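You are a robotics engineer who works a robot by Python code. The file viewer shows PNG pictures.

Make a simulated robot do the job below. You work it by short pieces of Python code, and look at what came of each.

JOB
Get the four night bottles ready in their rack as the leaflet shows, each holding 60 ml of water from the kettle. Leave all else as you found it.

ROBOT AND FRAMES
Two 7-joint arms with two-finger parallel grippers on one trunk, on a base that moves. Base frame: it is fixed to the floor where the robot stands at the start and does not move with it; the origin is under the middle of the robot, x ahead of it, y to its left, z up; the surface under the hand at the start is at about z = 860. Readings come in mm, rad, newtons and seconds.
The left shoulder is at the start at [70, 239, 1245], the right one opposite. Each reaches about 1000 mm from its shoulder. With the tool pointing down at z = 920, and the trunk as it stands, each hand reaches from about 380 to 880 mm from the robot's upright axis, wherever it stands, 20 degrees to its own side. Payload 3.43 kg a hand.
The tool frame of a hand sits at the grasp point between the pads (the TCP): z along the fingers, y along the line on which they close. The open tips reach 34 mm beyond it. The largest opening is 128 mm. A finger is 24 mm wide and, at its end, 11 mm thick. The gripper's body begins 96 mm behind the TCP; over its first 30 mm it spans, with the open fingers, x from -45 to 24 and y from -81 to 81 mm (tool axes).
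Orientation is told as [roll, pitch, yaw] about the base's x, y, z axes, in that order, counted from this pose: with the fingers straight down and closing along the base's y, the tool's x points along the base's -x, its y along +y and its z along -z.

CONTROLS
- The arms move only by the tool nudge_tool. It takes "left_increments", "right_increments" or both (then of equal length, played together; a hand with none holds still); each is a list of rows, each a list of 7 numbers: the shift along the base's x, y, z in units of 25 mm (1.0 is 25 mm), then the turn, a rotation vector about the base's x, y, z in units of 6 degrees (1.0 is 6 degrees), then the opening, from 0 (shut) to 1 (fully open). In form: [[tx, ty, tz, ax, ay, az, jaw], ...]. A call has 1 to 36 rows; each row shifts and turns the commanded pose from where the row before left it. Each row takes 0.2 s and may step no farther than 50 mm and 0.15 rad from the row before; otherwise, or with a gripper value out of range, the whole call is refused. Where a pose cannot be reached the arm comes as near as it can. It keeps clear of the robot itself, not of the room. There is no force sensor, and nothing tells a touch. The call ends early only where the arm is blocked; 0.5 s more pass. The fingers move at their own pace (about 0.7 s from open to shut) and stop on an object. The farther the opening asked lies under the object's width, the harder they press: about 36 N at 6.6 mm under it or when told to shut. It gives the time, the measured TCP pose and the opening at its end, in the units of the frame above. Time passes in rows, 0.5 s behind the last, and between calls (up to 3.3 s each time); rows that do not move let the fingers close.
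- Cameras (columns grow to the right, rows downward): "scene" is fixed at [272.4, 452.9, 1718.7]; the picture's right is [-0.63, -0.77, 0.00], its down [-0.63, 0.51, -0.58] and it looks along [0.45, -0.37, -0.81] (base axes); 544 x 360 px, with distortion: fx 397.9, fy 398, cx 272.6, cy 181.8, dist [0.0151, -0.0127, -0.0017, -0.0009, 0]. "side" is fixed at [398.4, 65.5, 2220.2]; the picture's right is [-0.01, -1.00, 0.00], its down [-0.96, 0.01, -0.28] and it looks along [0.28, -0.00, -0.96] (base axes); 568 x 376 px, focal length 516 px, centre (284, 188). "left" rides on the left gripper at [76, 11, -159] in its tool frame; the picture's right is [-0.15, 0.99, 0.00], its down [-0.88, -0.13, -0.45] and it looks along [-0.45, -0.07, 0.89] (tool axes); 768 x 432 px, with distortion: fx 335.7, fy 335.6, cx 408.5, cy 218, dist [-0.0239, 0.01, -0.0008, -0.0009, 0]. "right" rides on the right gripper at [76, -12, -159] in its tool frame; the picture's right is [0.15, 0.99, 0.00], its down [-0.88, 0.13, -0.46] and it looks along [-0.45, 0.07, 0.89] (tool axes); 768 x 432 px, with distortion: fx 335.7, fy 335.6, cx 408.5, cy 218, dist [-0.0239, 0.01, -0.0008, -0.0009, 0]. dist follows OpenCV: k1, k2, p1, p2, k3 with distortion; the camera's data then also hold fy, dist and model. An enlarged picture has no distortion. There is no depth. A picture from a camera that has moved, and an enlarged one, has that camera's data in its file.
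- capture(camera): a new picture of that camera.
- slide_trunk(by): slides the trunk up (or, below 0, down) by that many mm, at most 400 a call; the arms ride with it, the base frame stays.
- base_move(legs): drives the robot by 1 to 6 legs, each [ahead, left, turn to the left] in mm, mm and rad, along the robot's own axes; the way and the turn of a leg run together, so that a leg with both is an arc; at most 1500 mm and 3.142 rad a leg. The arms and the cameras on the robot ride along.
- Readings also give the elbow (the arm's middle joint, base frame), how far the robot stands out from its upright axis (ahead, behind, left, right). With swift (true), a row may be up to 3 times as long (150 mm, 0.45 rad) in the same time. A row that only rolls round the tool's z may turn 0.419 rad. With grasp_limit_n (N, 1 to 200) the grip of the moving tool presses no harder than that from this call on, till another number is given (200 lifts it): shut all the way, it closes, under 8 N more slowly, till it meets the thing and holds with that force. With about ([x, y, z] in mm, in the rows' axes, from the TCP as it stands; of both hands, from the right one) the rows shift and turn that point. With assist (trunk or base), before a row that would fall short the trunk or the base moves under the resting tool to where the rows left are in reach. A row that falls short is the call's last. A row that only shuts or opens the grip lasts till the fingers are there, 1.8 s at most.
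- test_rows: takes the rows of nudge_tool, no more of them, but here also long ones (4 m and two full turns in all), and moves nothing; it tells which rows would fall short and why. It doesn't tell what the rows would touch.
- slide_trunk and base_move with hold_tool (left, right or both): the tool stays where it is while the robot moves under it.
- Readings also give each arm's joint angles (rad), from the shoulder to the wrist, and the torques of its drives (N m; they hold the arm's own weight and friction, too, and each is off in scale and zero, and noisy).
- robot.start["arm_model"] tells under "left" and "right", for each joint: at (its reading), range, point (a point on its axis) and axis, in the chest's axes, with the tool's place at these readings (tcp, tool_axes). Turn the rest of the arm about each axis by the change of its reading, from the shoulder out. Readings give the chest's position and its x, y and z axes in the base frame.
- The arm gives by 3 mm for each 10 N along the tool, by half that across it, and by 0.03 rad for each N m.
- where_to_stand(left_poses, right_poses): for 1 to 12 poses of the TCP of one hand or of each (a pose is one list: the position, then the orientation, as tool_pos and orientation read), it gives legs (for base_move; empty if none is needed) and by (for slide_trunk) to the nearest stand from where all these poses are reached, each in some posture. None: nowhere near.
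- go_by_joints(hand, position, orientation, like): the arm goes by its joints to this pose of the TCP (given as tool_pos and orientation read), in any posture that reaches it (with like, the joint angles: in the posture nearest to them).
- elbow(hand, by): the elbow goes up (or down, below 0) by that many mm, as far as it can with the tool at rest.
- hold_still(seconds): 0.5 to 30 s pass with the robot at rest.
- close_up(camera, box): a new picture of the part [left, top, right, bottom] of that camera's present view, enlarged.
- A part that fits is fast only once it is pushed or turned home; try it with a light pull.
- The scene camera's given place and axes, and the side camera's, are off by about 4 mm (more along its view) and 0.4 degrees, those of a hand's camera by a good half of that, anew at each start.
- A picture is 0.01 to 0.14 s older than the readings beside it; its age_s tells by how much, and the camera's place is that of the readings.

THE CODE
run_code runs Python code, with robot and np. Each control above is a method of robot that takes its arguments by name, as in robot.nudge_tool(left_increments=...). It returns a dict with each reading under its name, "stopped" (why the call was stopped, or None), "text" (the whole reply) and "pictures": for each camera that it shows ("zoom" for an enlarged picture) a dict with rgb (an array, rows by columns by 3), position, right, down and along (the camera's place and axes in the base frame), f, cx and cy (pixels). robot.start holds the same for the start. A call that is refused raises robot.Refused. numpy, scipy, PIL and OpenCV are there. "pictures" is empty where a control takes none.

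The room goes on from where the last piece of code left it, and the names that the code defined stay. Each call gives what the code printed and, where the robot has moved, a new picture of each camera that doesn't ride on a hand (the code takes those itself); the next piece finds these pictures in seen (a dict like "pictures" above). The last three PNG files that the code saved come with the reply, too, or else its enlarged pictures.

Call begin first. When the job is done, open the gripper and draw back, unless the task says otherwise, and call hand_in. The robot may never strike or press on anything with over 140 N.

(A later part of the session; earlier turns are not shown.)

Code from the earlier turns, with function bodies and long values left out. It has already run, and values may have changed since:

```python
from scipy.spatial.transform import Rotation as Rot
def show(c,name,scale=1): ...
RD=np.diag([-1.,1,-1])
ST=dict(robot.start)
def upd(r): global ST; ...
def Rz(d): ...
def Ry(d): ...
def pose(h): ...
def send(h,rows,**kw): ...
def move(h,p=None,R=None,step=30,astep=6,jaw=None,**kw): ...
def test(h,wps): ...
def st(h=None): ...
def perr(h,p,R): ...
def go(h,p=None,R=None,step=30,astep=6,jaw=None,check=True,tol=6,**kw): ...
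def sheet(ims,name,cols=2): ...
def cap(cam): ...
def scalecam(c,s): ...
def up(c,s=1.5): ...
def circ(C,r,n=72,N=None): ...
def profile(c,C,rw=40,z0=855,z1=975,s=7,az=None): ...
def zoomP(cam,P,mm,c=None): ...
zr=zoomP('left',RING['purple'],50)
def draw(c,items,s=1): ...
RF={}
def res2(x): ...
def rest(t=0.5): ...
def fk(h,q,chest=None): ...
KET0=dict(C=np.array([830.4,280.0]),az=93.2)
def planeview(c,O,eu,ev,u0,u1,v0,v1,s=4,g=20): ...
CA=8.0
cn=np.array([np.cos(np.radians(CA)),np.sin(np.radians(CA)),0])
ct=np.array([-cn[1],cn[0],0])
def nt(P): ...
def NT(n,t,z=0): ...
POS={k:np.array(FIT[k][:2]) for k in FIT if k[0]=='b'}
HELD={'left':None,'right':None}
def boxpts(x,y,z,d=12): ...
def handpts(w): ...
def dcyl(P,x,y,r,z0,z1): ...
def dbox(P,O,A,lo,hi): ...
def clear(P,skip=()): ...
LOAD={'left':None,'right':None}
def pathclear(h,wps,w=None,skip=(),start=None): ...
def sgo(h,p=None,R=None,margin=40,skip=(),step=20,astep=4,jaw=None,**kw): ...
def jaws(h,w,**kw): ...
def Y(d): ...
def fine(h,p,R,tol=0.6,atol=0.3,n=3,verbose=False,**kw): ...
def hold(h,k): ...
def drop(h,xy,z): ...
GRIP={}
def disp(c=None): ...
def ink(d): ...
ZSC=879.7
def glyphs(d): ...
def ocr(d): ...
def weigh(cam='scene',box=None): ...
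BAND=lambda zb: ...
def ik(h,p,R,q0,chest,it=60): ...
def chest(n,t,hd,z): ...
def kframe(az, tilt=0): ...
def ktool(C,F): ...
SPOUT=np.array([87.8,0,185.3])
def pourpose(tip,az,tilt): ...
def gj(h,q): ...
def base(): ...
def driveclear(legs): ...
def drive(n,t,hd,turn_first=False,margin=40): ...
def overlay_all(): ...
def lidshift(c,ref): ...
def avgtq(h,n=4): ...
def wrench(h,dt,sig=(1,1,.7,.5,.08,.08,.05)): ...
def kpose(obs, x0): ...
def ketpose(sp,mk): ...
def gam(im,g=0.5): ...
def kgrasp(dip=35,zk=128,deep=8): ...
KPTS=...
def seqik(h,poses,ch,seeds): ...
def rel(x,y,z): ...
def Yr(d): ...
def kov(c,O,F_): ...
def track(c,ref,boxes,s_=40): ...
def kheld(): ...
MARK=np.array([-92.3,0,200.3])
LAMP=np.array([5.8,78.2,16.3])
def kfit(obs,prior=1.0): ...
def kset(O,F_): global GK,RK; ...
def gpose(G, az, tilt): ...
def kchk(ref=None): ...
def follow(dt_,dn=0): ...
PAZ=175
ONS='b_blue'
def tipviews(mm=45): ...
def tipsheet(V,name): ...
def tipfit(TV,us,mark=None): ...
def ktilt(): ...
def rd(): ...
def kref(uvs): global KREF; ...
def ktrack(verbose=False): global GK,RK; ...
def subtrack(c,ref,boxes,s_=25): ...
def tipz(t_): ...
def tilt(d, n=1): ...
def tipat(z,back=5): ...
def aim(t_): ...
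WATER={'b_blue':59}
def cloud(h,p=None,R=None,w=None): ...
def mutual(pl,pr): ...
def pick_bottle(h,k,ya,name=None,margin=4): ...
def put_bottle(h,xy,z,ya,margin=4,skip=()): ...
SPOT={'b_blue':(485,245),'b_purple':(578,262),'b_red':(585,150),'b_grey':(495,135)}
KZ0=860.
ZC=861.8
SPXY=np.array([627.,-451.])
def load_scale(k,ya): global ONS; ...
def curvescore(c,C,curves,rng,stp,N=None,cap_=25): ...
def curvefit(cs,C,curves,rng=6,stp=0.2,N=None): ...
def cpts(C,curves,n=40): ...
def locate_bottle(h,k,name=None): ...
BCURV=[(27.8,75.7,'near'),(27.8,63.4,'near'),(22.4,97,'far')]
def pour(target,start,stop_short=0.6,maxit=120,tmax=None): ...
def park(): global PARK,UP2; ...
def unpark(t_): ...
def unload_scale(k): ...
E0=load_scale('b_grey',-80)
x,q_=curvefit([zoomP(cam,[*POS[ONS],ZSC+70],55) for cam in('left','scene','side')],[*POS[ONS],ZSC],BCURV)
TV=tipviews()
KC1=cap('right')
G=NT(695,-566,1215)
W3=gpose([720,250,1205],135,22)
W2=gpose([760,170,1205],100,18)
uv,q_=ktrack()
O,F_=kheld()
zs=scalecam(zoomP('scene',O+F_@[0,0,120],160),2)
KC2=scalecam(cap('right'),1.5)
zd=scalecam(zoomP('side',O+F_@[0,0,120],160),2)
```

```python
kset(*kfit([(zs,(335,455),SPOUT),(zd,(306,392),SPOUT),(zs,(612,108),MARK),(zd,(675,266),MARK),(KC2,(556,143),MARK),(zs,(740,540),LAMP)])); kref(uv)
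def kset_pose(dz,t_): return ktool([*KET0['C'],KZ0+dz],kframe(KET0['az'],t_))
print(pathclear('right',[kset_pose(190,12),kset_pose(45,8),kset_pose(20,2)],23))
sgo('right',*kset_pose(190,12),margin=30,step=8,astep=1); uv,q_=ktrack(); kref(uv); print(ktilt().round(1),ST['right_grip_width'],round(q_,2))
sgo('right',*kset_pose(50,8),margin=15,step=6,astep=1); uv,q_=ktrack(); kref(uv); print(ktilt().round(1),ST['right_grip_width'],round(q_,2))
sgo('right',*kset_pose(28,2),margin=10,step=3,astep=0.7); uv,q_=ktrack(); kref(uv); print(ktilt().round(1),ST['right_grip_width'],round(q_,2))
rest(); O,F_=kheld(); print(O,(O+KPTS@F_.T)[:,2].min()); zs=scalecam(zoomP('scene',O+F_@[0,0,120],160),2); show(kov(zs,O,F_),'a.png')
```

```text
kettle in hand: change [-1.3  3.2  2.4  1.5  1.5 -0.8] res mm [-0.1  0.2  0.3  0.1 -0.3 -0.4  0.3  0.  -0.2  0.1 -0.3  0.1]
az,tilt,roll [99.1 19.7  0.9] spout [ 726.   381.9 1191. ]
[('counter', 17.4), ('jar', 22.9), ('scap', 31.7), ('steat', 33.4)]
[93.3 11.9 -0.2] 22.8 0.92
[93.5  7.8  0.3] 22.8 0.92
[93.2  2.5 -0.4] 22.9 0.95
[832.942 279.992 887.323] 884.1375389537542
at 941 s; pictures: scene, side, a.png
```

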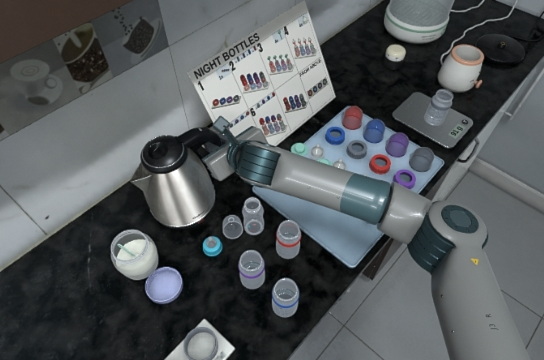

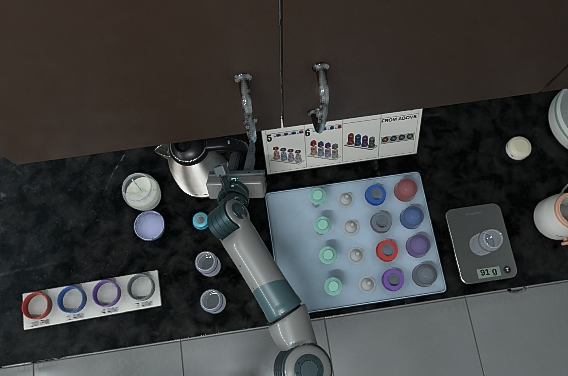

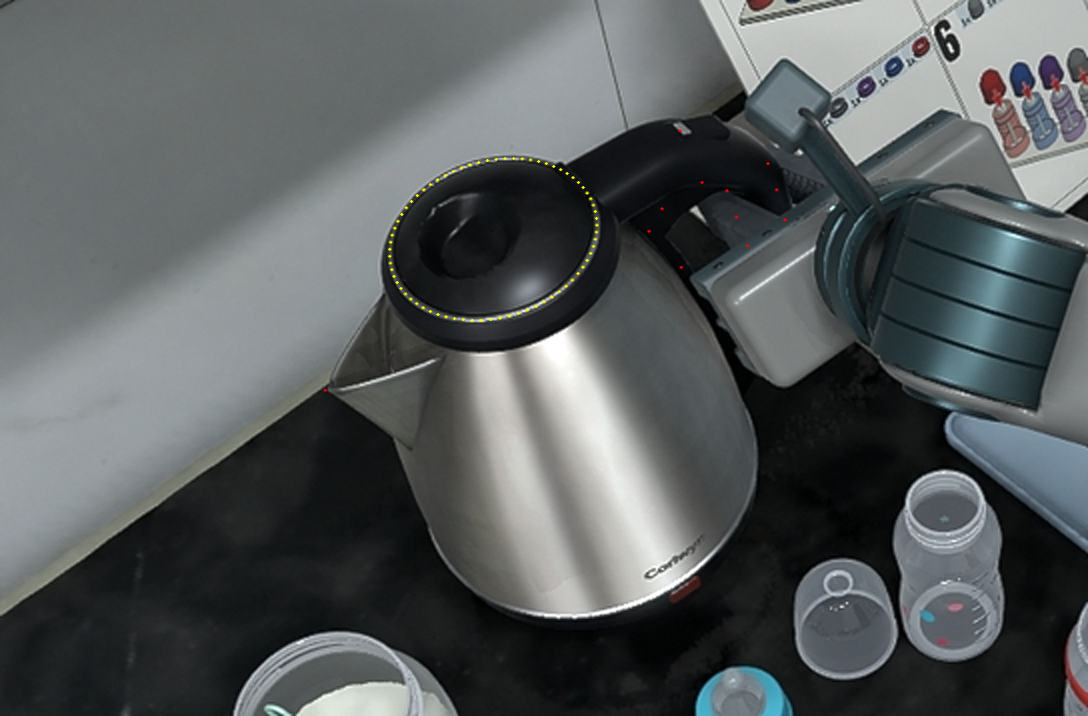

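```python
go('right',*kset_pose(8,0.5),step=3,astep=0.5); print(kheld()[0],ST['right_joint torques'])
for i in range(8):
    send('right',[[0,0,-1.5/25,0,0,0,0]]); tq=ST['right_joint torques']; print(kheld()[0].round(1),ktilt().round(1),tq)
    if tq[0]<26.5 or kheld()[0][2]<857.5: break
```

```text
[830.365 279.843 868.738] [34.07, 7.5, 15.94, 4.39, -0.73, -2.49, 1.17]
[830.4 279.1 867.8] [92.8  0.5 -0.2] [34.26, 6.39, 15.77, 4.16, -0.9, -2.71, 1.17]
[830.7 280.  864.8] [92.8  0.5 -0.2] [34.32, 6.55, 15.86, 4.11, -0.79, -2.75, 1.18]
[828.6 279.  863.5] [92.8  0.5 -0.2] [34.47, 7.61, 15.99, 4.57, -0.89, -2.73, 1.14]
[831.1 279.6 861.8] [92.8  0.5 -0.2] [34.15, 6.46, 16.1, 4.25, -0.93, -2.74, 1.2]
[830.4 278.3 861.1] [92.8  0.5 -0.2] [34.41, 6.82, 15.74, 4.16, -0.9, -2.72, 1.2]
[831.5 279.7 860.6] [92.8  0.3 -0.3] [33.49, 6.88, 15.5, 3.9, -0.77, -2.57, 1.11]
[831.4 279.7 860.4] [92.7  0.2 -0.3] [32.57, 7.06, 14.93, 4.68, -0.65, -2.49, 0.99]
[828.5 281.2 860.8] [92.7 -0.2 -0. ] [31.27, 7.0, 13.37, 3.75, -0.56, -2.13, 0.74]
at 947 s; pictures: scene, side
```

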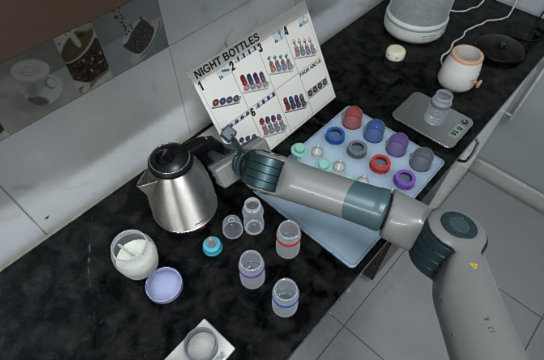

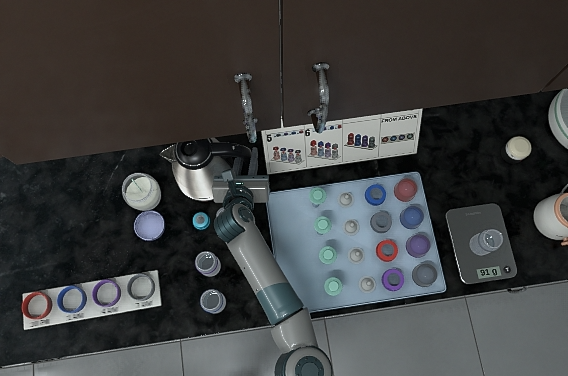

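```python
for i in range(7):
    send('right',[[0,0,-1.5/25,0,0,0,0]]); tq=ST['right_joint torques']; print(kheld()[0].round(1),ktilt().round(1),tq)
    if tq[0]<26.0 or kheld()[0][2]<857: break
p0,R=pose('right'); jaws('right',42); rest(1); p,R=pose('right'); print('spring',p-p0,ST['right_joint torques'])
O,F_=kheld(); HELD['right']=None; LOAD['right']=None; KET=dict(C=O[:2].copy(),az=93.0)
go('right',p-R[:,2]*15+[0,0,-2],R,step=3); c=cap('right'); show(c,'b.png')
go('right',p-R[:,2]*110,R,step=6); rest()
zs=scalecam(zoomP('scene',[830,260,990],160),2); show(kov(zs,np.r_[KET0['C'],KZ0],kframe(KET0['az'])),'a.png')
```

```text
[829.5 281.3 860.9] [92.5 -0.2 -0.3] [30.17, 5.36, 12.65, 3.87, -0.38, -1.74, 0.82]
[829.8 281.6 860.9] [92.6 -0.2 -0.5] [26.64, 4.6, 10.84, 4.15, 0.26, -1.64, 0.74]
[829.8 281.6 860.9] [92.6 -0.2 -0.5] [24.78, 4.31, 9.86, 3.72, 0.62, -1.44, 0.72]
spring [ 1.7 -0.5 -7.2] [25.61, 6.57, 9.72, 2.77, -0.55, -0.69, 0.12]
at 957 s; pictures: scene, side, b.png, a.png
```

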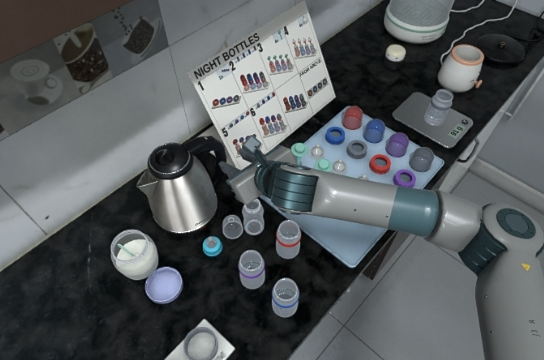

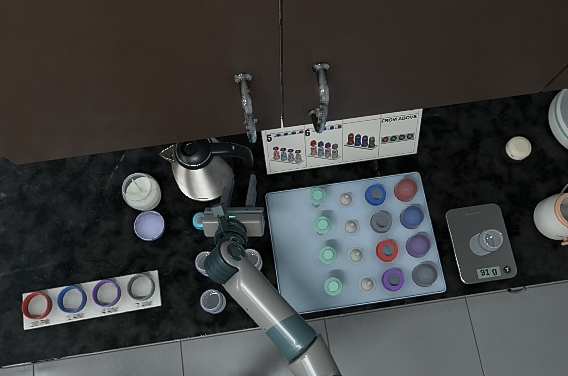

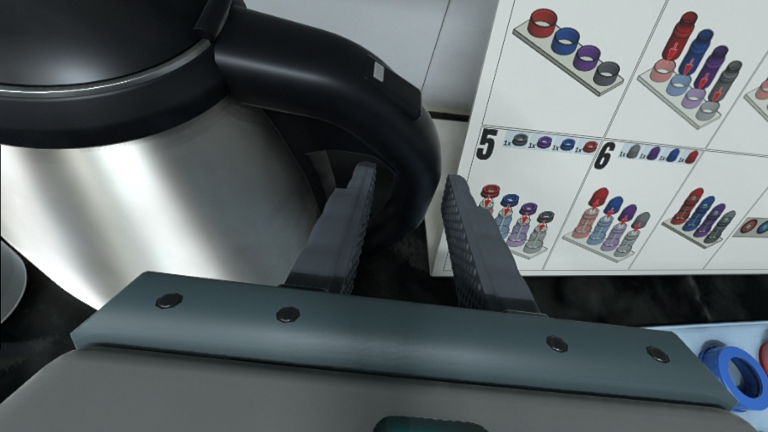

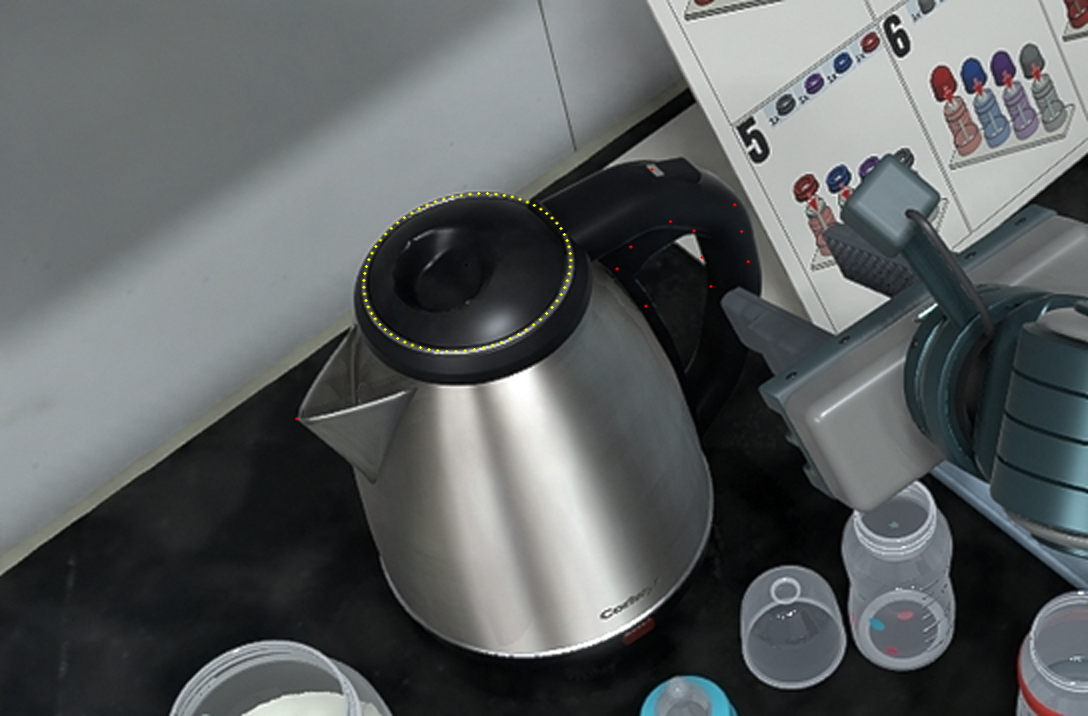

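```python
KET=dict(C=KET0['C'].copy(),az=KET0['az'])
p,R=pose('right'); sgo('right',p+[-110,0,70],R,margin=25,step=12)
sgo('right',rel(480,-380,1130),Y(-125),step=15,astep=4); st('right')
drive(0,-330,8); upd(robot.slide_trunk(by=float(1270-ST['chest position'][2]))); st()
TAZ=65   # the tool points this way when the grey bottle is tipped
def bpose(lip,t_,grip=83):
    # tool pose for the held bottle tipped by t_ with the low point of its rim at lip
    R=Rz(TAZ)@Ry(-t_)@Y(180); return np.array(lip,float)-R@np.array([-22.4,0,grip-97.]),R
lip=np.r_[POS['b_grey'],990]
R0b=Y(TAZ+180)
print(test('right',[([*POS['b_grey'],1100],R0b),([*POS['b_grey'],963],None),([*POS['b_grey'],1100],None),([600,-600,1120],None),bpose(lip+[0,0,110],30),bpose(lip+[0,0,30],55),bpose(lip,65),bpose(lip,80)]))
for t_ in (0,55,70): p,R=bpose(lip,t_); print(p,R[:,2],R[:,0])
```

```text
right [ 445.1  227.1 1133.2] [   0.1    0.1 -125.2] w 41.8 elb [263.9, -33.3, 1247.0] q [1.616, 1.157, -1.199, 2.068, -1.349, 1.922, 0.117]
base n,t [   1.9 -353.7] hd 7.91 clear [('right:b_grey', 126), ('right:warmer', 133)]
left [ 380.5  152.4 1154.4] [ 0.1 -0.3  8.5] w 128.0 elb [94.2, 323.7, 1322.5] q [2.396, 1.443, -2.082, 2.232, 1.833, -1.751, 0.796]
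right [ 578.  -659.2 1175.3] [   0.1    0.1 -124.3] w 41.8 elb [405.2, -923.5, 1291.3] q [1.609, 1.157, -1.194, 2.068, -1.353, 1.92, 0.117]
every row is in reach
[ 634.067 -426.299  976.   ] [ 0.  0. -1.] [0.423 0.906 0.   ]
[ 634.876 -424.562 1000.319] [ 0.346  0.742 -0.574] [0.242 0.52  0.819]
[ 633.398 -427.733 1006.261] [ 0.397  0.852 -0.342] [0.145 0.31  0.94 ]
at 970 s; pictures: scene, side
```

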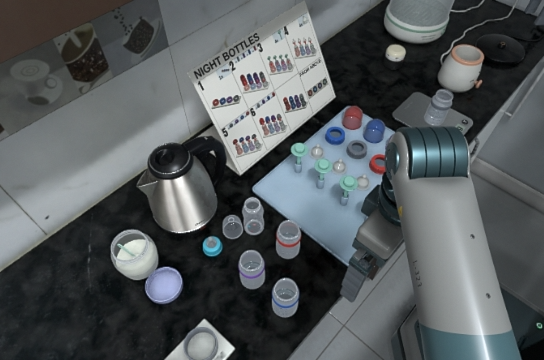

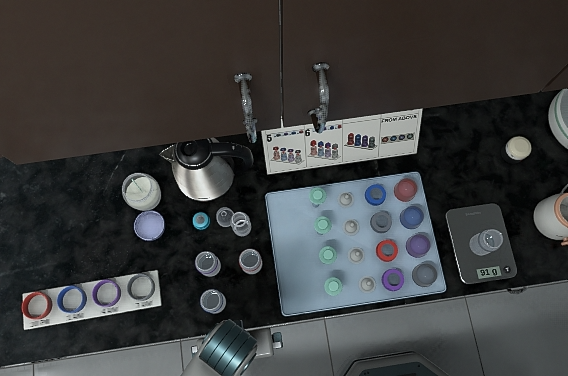

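```python
g=np.array(np.meshgrid(np.arange(-27,27.1,.75),np.arange(-27,27.1,.75),np.arange(2,97,.75))).reshape(3,-1).T
g=g[np.hypot(g[:,0],g[:,1])<np.interp(g[:,2],[2,8,76,86,97],[24,26,26,20.8,20.8])]
for t_ in range(50,82,3): print(t_,round(((g-[20.8,0,97])@Ry(t_)[2]<0).sum()*.75**3/1000),end=' | ')
print()
sgo('right',[*POS['b_grey'],1100],R0b,step=15)
pick_bottle('right','b_grey',TAZ+180,'a.png'); print(rd(),GRIP)
sgo('right',[585,-660,1130],R0b,step=12)
sgo('left',[*POS['b_blue'],1070],Y(-40),margin=40,step=15)
E0=load_scale('b_blue',-40)
```

```text
50 145 | 53 139 | 56 132 | 59 124 | 62 115 | 65 103 | 68 91 | 71 78 | 74 65 | 77 52 | 80 41 | 
b_grey seen at [ 624.6 -447.4] moved [ 0.  -0.8] 0.69
grip 55.5 [-1.  -0.6  0.5]
0 {'right': np.float64(82.79999999999995), 'left': np.float64(83.79999999999995)}
b_blue seen at [485.1 244.1] moved [ 0.  -0.8] 0.76
grip 54.7 [ 1.1 -0.7  0.8]
put b_blue [-1.6 -1.2 -1.7]
b_blue seen at [ 629.1 -450.7] moved [-0.6  0.6] 0.69
empty b_blue 87
at 1036 s; pictures: scene, side, a.png
```

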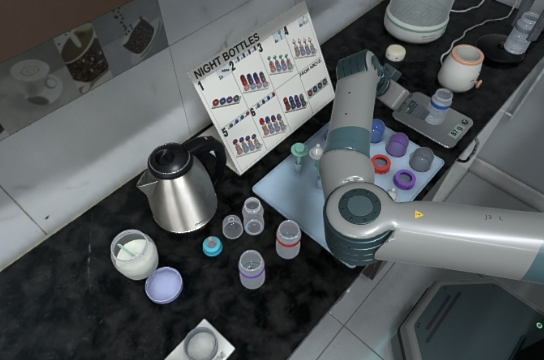

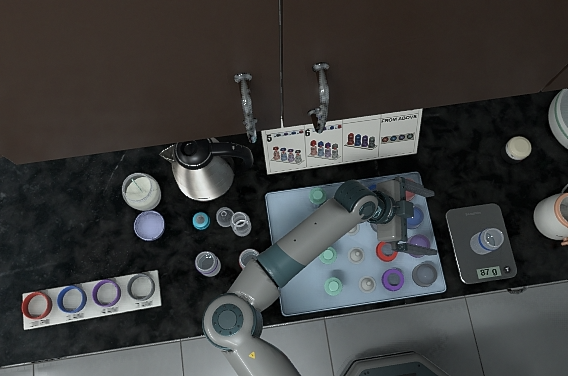

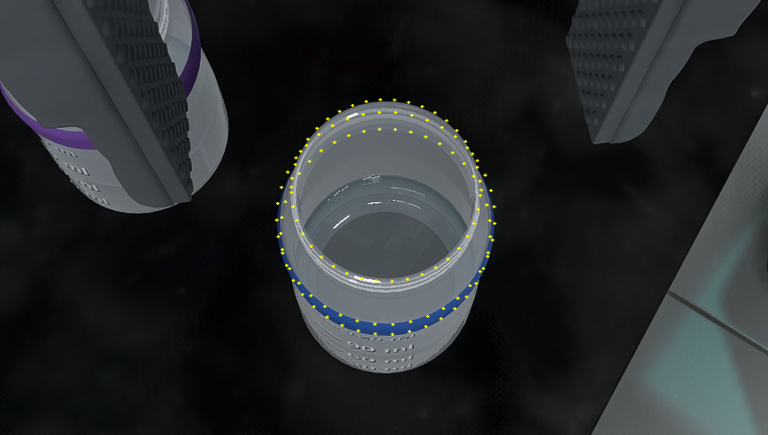

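```python
x,q_=curvefit([zoomP(cam,[*POS[ONS],ZSC+70],55) for cam in('left','scene')],[*POS[ONS],ZSC],BCURV); print(x,q_); POS[ONS]=x
tdir=np.array([np.cos(np.radians(TAZ)),np.sin(np.radians(TAZ)),0])
def lipat(t_): return np.r_[POS[ONS],np.interp(t_,[30,50,60,68,80],[1075,1030,1010,1000,997])]+tdir*2
def bp(t_): return bpose(lipat(t_),t_,GRIP['right'])
print(pathclear('right',[bp(t_) for t_ in (30,50,60,68,76)],55),mutual(pose('left'),bp(76)))
jaws('right',0,grasp_limit_n=30)
sgo('right',*bpose(lipat(30)+[0,-40,45],15),step=10,astep=2,margin=20)
for t_ in (30,50,60,64): sgo('right',*bp(t_),step=8,astep=1.5,margin=5)
rest(); print(rd()); p,R=pose('right'); RIM=p+circ([0,0,GRIP['right']-97],22.4,40)@R.T
def ov(c): return draw(c,[RIM,(circ([*POS[ONS],ZSC+97],21,30),(0,255,0)),(lipat(64)[None],(255,0,0))])
show(ov(scalecam(zoomP('right',lipat(64),55),1.2)),'a.png'); show(np.hstack([ov(up(zoomP(cam,lipat(64),60),1.5))[:530] for cam in('scene','side')]),'b.png'); show(ov(up(zoomP('left',lipat(64),60),1.2)),'c.png')
```

```text
[ 627.9 -448.7] 0.72
[('b_blue', 12.8), ('k_purple', 64.4), ('warmer', 66.3), ('scale', 76.9)] 67
87
at 1052 s; pictures: scene, side, a.png, b.png, c.png
```

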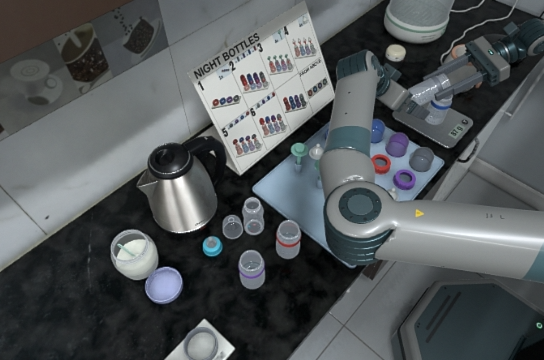

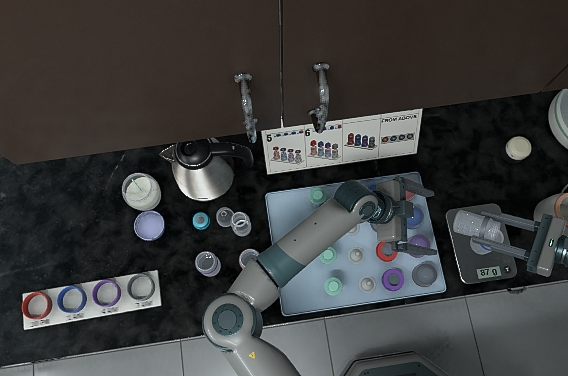

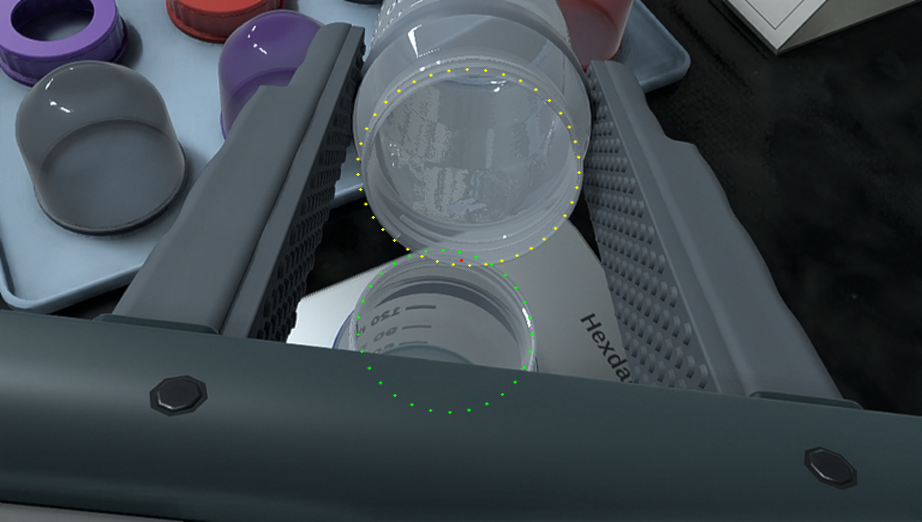

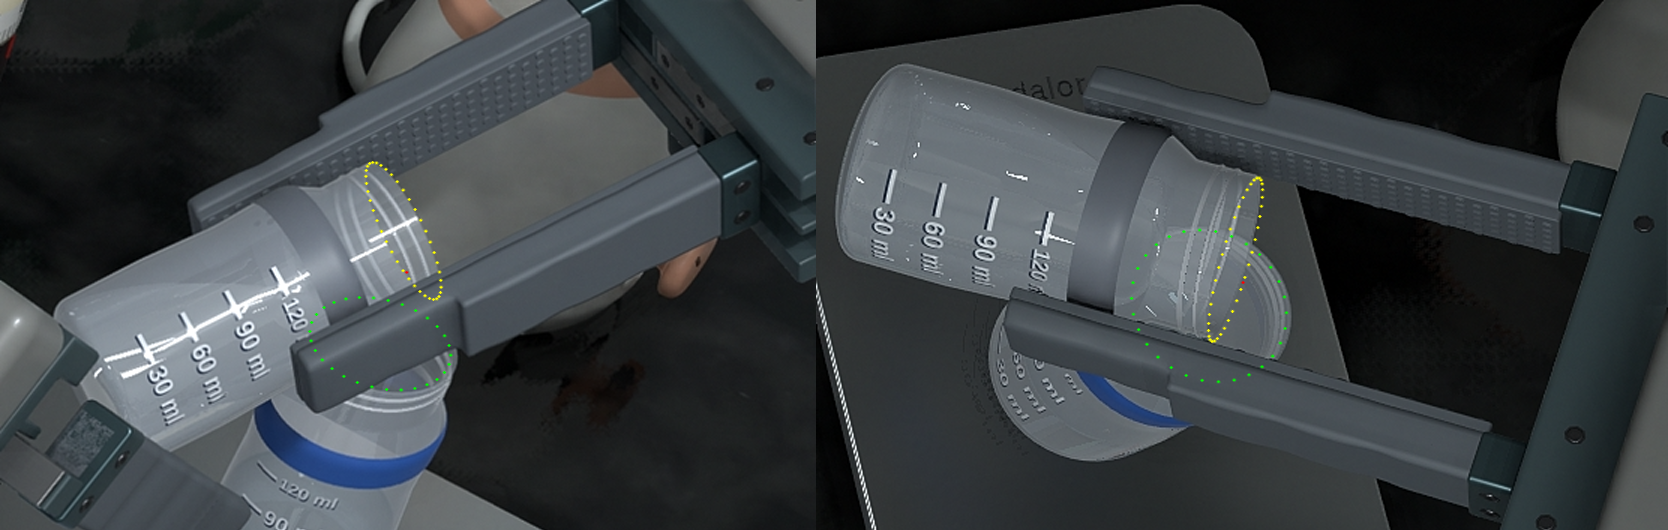

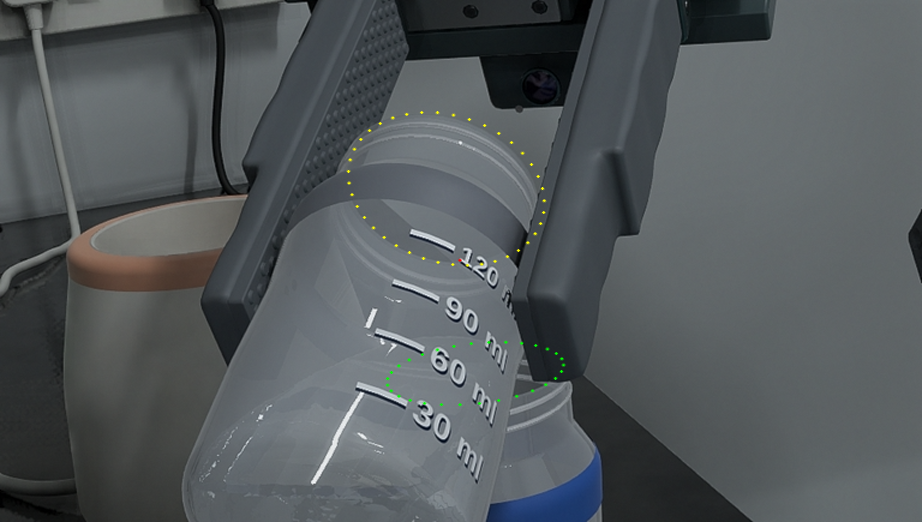

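```python
BA=[64.]
def baim(t_):
    p1,R1=bp(t_); p0,R0_=bp(BA[0]); e,a=perr('right',p0,R0_)
    d=(p1-p0)+0.3*e; rv=np.degrees(Rot.from_matrix(R1@R0_.T).as_rotvec())+0.3*a; BA[0]=t_
    return send('right',[list(np.r_[d/25,rv/6,0])])
log=[]; w=87
try:
    for i in range(60):
        if w==87: baim(BA[0]+(0.8 if BA[0]<69 else 0.3))
        else: baim(BA[0]+0.08)
        w=rd()
        if BA[0]>69 and w is not None and w<89: rest(0.5); w=rd()
        log.append((round(BA[0],1),w))
        if w is None or w>=89 or BA[0]>77.5: break
finally:
    a_=zoomP('right',lipat(70),55); baim(BA[0]-4)
rest(1.5); print(log,rd()); show(a_,'a.png')
```

```text
[(64.8, 87), (65.6, 87), (66.4, 87), (67.2, 87), (68.0, 87), (68.8, 87), (69.6, 87), (69.9, 87), (70.2, 87), (70.5, 87), (70.8, 87), (71.1, 87), (71.4, 87), (71.7, 87), (72.0, 87), (72.3, 87), (72.6, 87), (72.9, 87), (73.2, 87), (73.5, 87), (73.8, 87), (74.1, 87), (74.4, 87), (74.7, 87), (75.0, 87), (75.3, 87), (75.6, 87), (75.9, 87), (76.2, 87), (76.5, 87), (76.8, 87), (77.1, 87), (77.4, 88), (77.5, 89)] 89
at 1092 s; pictures: scene, side, a.png
```

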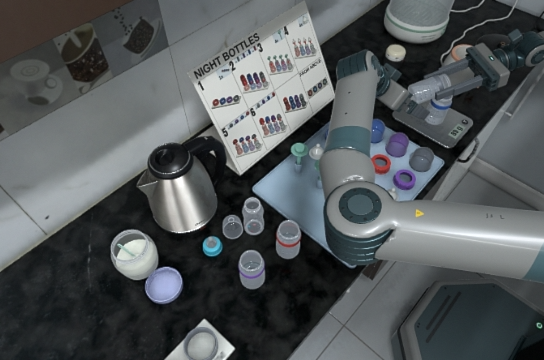

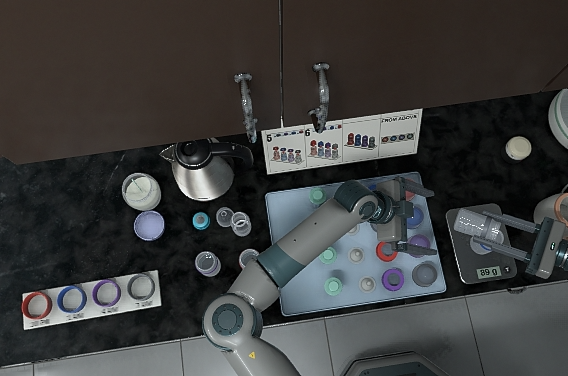

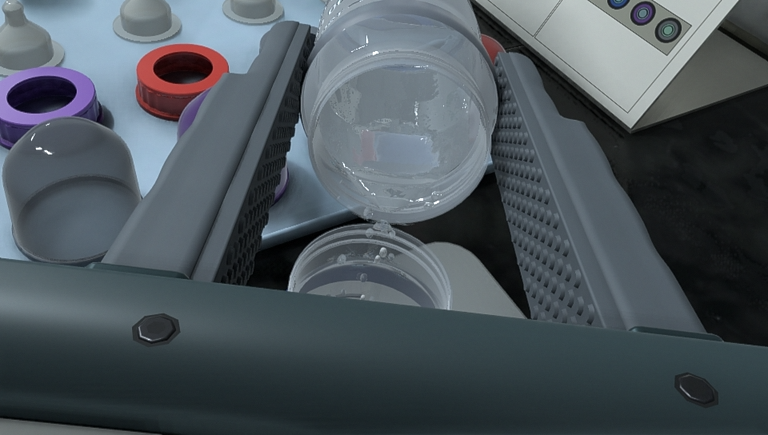

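```python
WATER['b_blue']=61
for t_ in (60,50,30): sgo('right',*bp(t_),step=8,astep=1.5,margin=5)
sgo('right',*bpose(lipat(30)+[0,-40,45],15),step=10,astep=2,margin=20); sgo('right',[585,-660,1130],R0b,step=12,astep=2); print(rd())
sgo('left',[620,-300,1110],Y(-60),step=15)
pick_bottle('left','b_blue',-60); print('scale',rd())
put_bottle('left',SPOT['b_blue'],ZC,-40); locate_bottle('left','b_blue')
sgo('right',[*SPXY,1100],R0b,step=12)
put_bottle('right',SPXY,ZSC,TAZ+180); rest(1); print('grey',rd())
show(zoomP('scene',[*SPXY,890],120),'a.png',2)
```

```text
89
b_blue seen at [ 627.9 -449.7] moved [ 0. -1.] 0.69
grip 55.2 [-1.2  1.3  0.7]
scale 0
put b_blue [-0.8  0.2 -0.9]
b_blue seen at [484.4 244.4] moved [-1.4 -0.4] 0.77
put b_grey [ 0.4  1.7 -1.4]
grey 89
at 1159 s; pictures: scene, side, a.png
```

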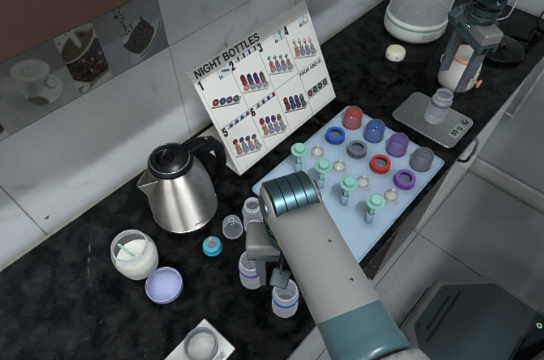

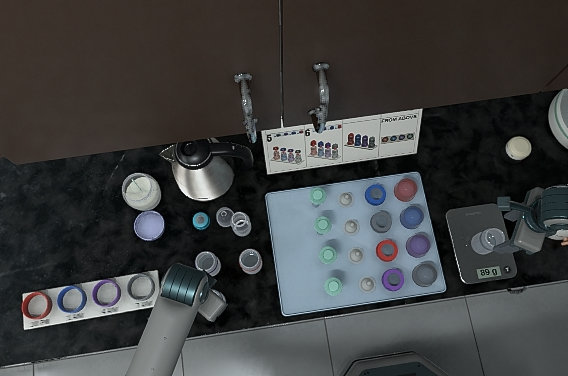

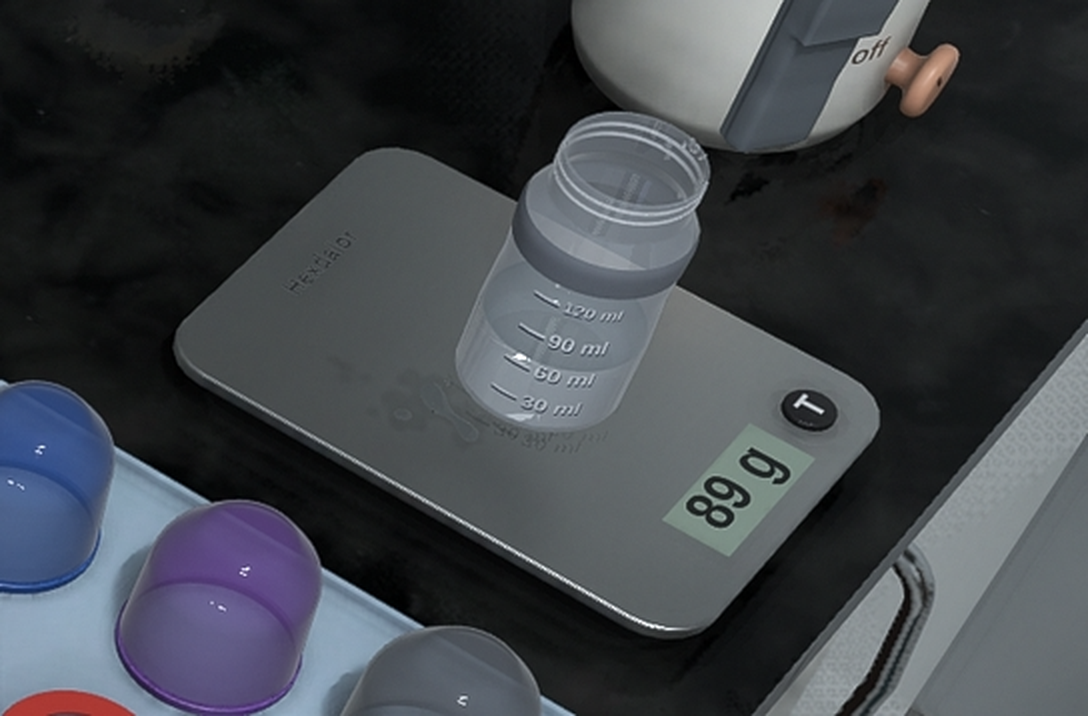

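```python
WATER['b_grey']=61
sgo('left',[470,230,1100],Y(-20),margin=25); sgo('left',rel(400,450,1110),Yr(0))
pick_bottle('right','b_grey',-82); print('scale',rd())
sgo('right',rel(540,-260,1110),Y(-82),step=15)
show(scalecam(zoomP('scene',[*SPXY,880],70),2),'a.png')
drive(-60,490,8); st()
```

```text
b_grey seen at [ 628.  -453.7] moved [ 1.2 -2.8] 0.69
grip 55.0 [-0.6  0.   0.1]
scale 0
base n,t [-63.  480.8] hd 8.59 clear [('right:v3', 63), ('right:b_blue', 67)]
left [ 203.4  968.5 1109.5] [0.  0.1 8.5] w 74.5 elb [-84.8, 1143.5, 1305.5] q [2.094, 1.468, -1.899, 2.26, 1.731, -1.684, 0.794]
right [ 441.5  286.3 1110.4] [  0.2   0.  -81.5] w 55.0 elb [314.4, -23.9, 1271.3] q [1.532, 0.878, -1.311, 2.016, -1.497, 1.785, -0.429]
at 1184 s; pictures: scene, side, a.png
```

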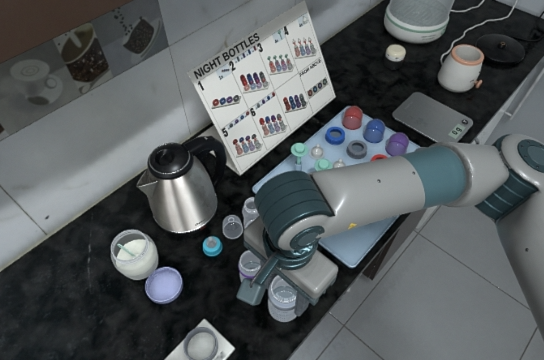

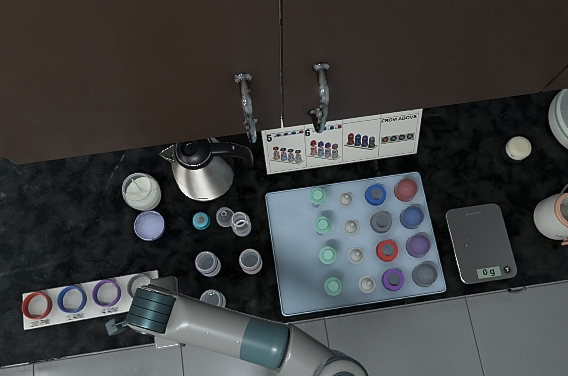

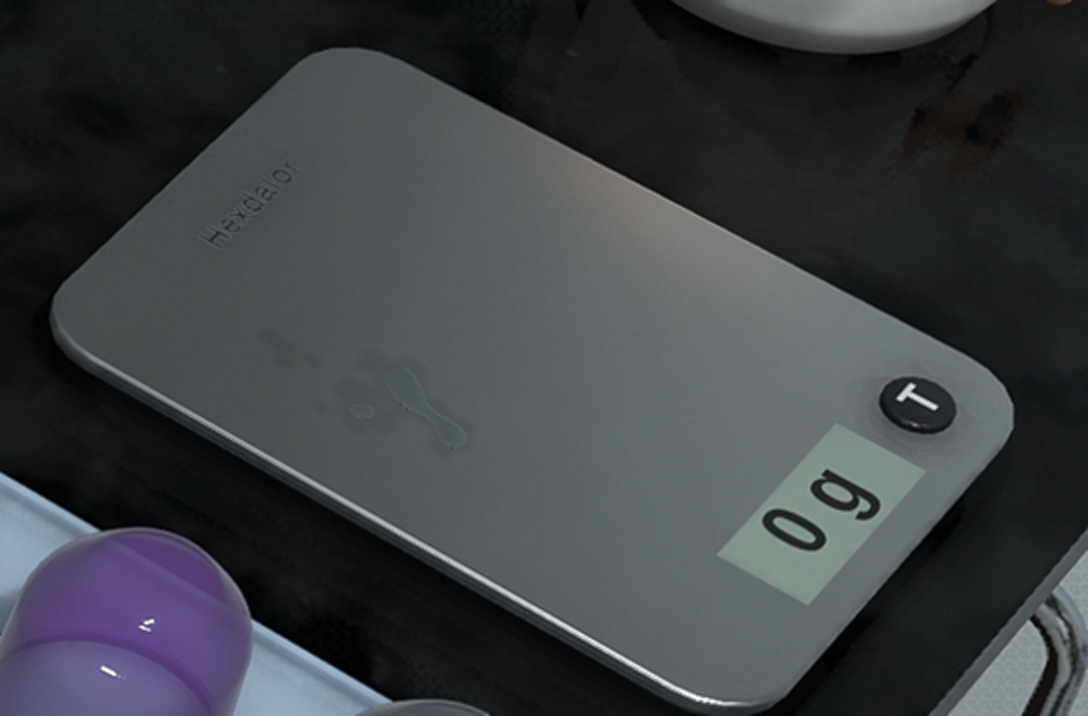

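```python
RC0={k:np.array(RF[k][:2]) for k in RF}
def watch(k,dn=-105,dt_=50,z=985,az=-12,pitch=-50):
    # the left hand as a low camera in front of the ring
    P=np.r_[RC0[k],z]+cn*dn+ct*dt_; return P,Rz(CA+az)@Ry(pitch)@RD
for k in RC0: print(k,test('left',[(rel(430,420,1080),Rz(8)@Ry(-40)@RD),watch(k,dn=-125)])[:200])
sgo('left',rel(430,420,1080),Rz(8)@Ry(-40)@RD,jaw=1.0); sgo('left',*watch('blue',dn=-125),step=12); rest(); st('left')
c=cap('left'); show(up(c),'a.png'); zr=zoomP('left',[*RC0['blue'],885],40,c); show(profile(zr,RC0['blue'],45,850,915,12),'b.png')
```

```text
red left hand would fall short: row 1, 2 (row 1: joint 4 at its end (1 is at the shoulder); short by 16.0 mm and 0.244 rad; the last pose is in reach with the trunk moved by 50.0 mm; with assist the robot
blue left hand would fall short: row 1, 2 (row 1: joint 4 at its end (1 is at the shoulder); short by 16.0 mm and 0.244 rad; another posture of the arm reaches the last pose; with assist the robot looks fo
purple left hand would fall short: row 1, 2, 3, 4 (row 1: joint 4 at its end (1 is at the shoulder); short by 16.0 mm and 0.244 rad; another posture of the arm reaches the last pose; with assist the robot lo
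grey left hand would fall short: row 1, 2, 3, 4 (row 1: joint 4 at its end (1 is at the shoulder); short by 16.0 mm and 0.244 rad; another posture of the arm reaches the last pose; with assist the robot lo
Traceback (most recent call last):
  File "code95", line 7, in <module>
    sgo('left',rel(430,420,1080),Rz(8)@Ry(-40)@RD,jaw=1.0); sgo('left',*watch('blue',dn=-125),step=12); rest(); st('left')
    ~~~^^^^^^^^^^^^^^^^^^^^^^^^^^^^^^^^^^^^^^^^^^^^^^^^^^^
  File "code34", line 62, in sgo
    return go(h,p,R,step,astep,jaw,**kw)
  File "code9", line 8, in go
    if not t.startswith('every row'): raise RuntimeError('unreachable: '+t)
                                      ^^^^^^^^^^^^^^^^^^^^^^^^^^^^^^^^^^^^^
RuntimeError: unreachable: left hand would fall short: row 1 (row 1: joint 4 at its end (1 is at the shoulder); short by 16.0 mm and 0.244 rad; the last pose is in reach with the trunk moved by 150.0 mm; with assist the robot looks for a place from which the rows are in reach)
at 1184 s; pictures: scene, side
```

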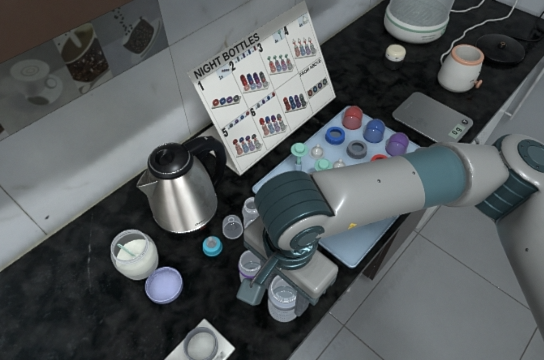

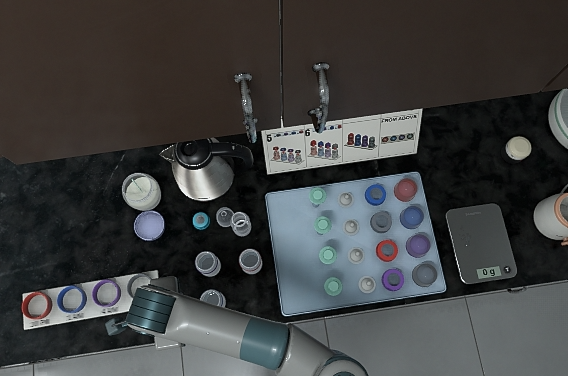

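```python
def watch(k,d=175,z=1010,az=-37,pitch=-48):
    u=np.array([np.cos(np.radians(az)),np.sin(np.radians(az)),0]); return np.r_[RC0[k],z]-u*d,Rz(az)@Ry(pitch)@RD
for k in RC0: print(k,test('left',[watch(k)])[:200])
sgo('left',*watch('blue'),step=12,astep=3,jaw=1.0); rest(); st('left')
c=cap('left'); show(up(c),'a.png'); zr=zoomP('left',[*RC0['blue'],885],40,c); show(profile(zr,RC0['blue'],45,850,915,12),'b.png')
RV2=[]
for k in RC0:
    sgo('right',np.r_[RC0[k],1070]-ct*100,Y(-82),step=15); rest(); RV2.append(zoomP('right',[*RC0[k],885],48))
sheet([z['rgb'][:432] for z in RV2],'c.png')
```

```text
red every row is in reach
blue every row is in reach
purple every row is in reach
grey left hand would fall short: row 2 (row 2: joint 4 at its end (1 is at the shoulder); short by 119.0 mm and 0.279 rad; another posture of the arm reaches the last pose; with assist the robot looks for 
left [ 354.9  712.3 1009.6] [ -0.3 -47.9 -36.8] w 128.0 elb [66.6, 1112.3, 1254.6] q [1.504, 1.108, -1.901, 2.423, 0.586, -0.703, 0.942]
at 1205 s; pictures: scene, side, a.png, b.png, c.png
```

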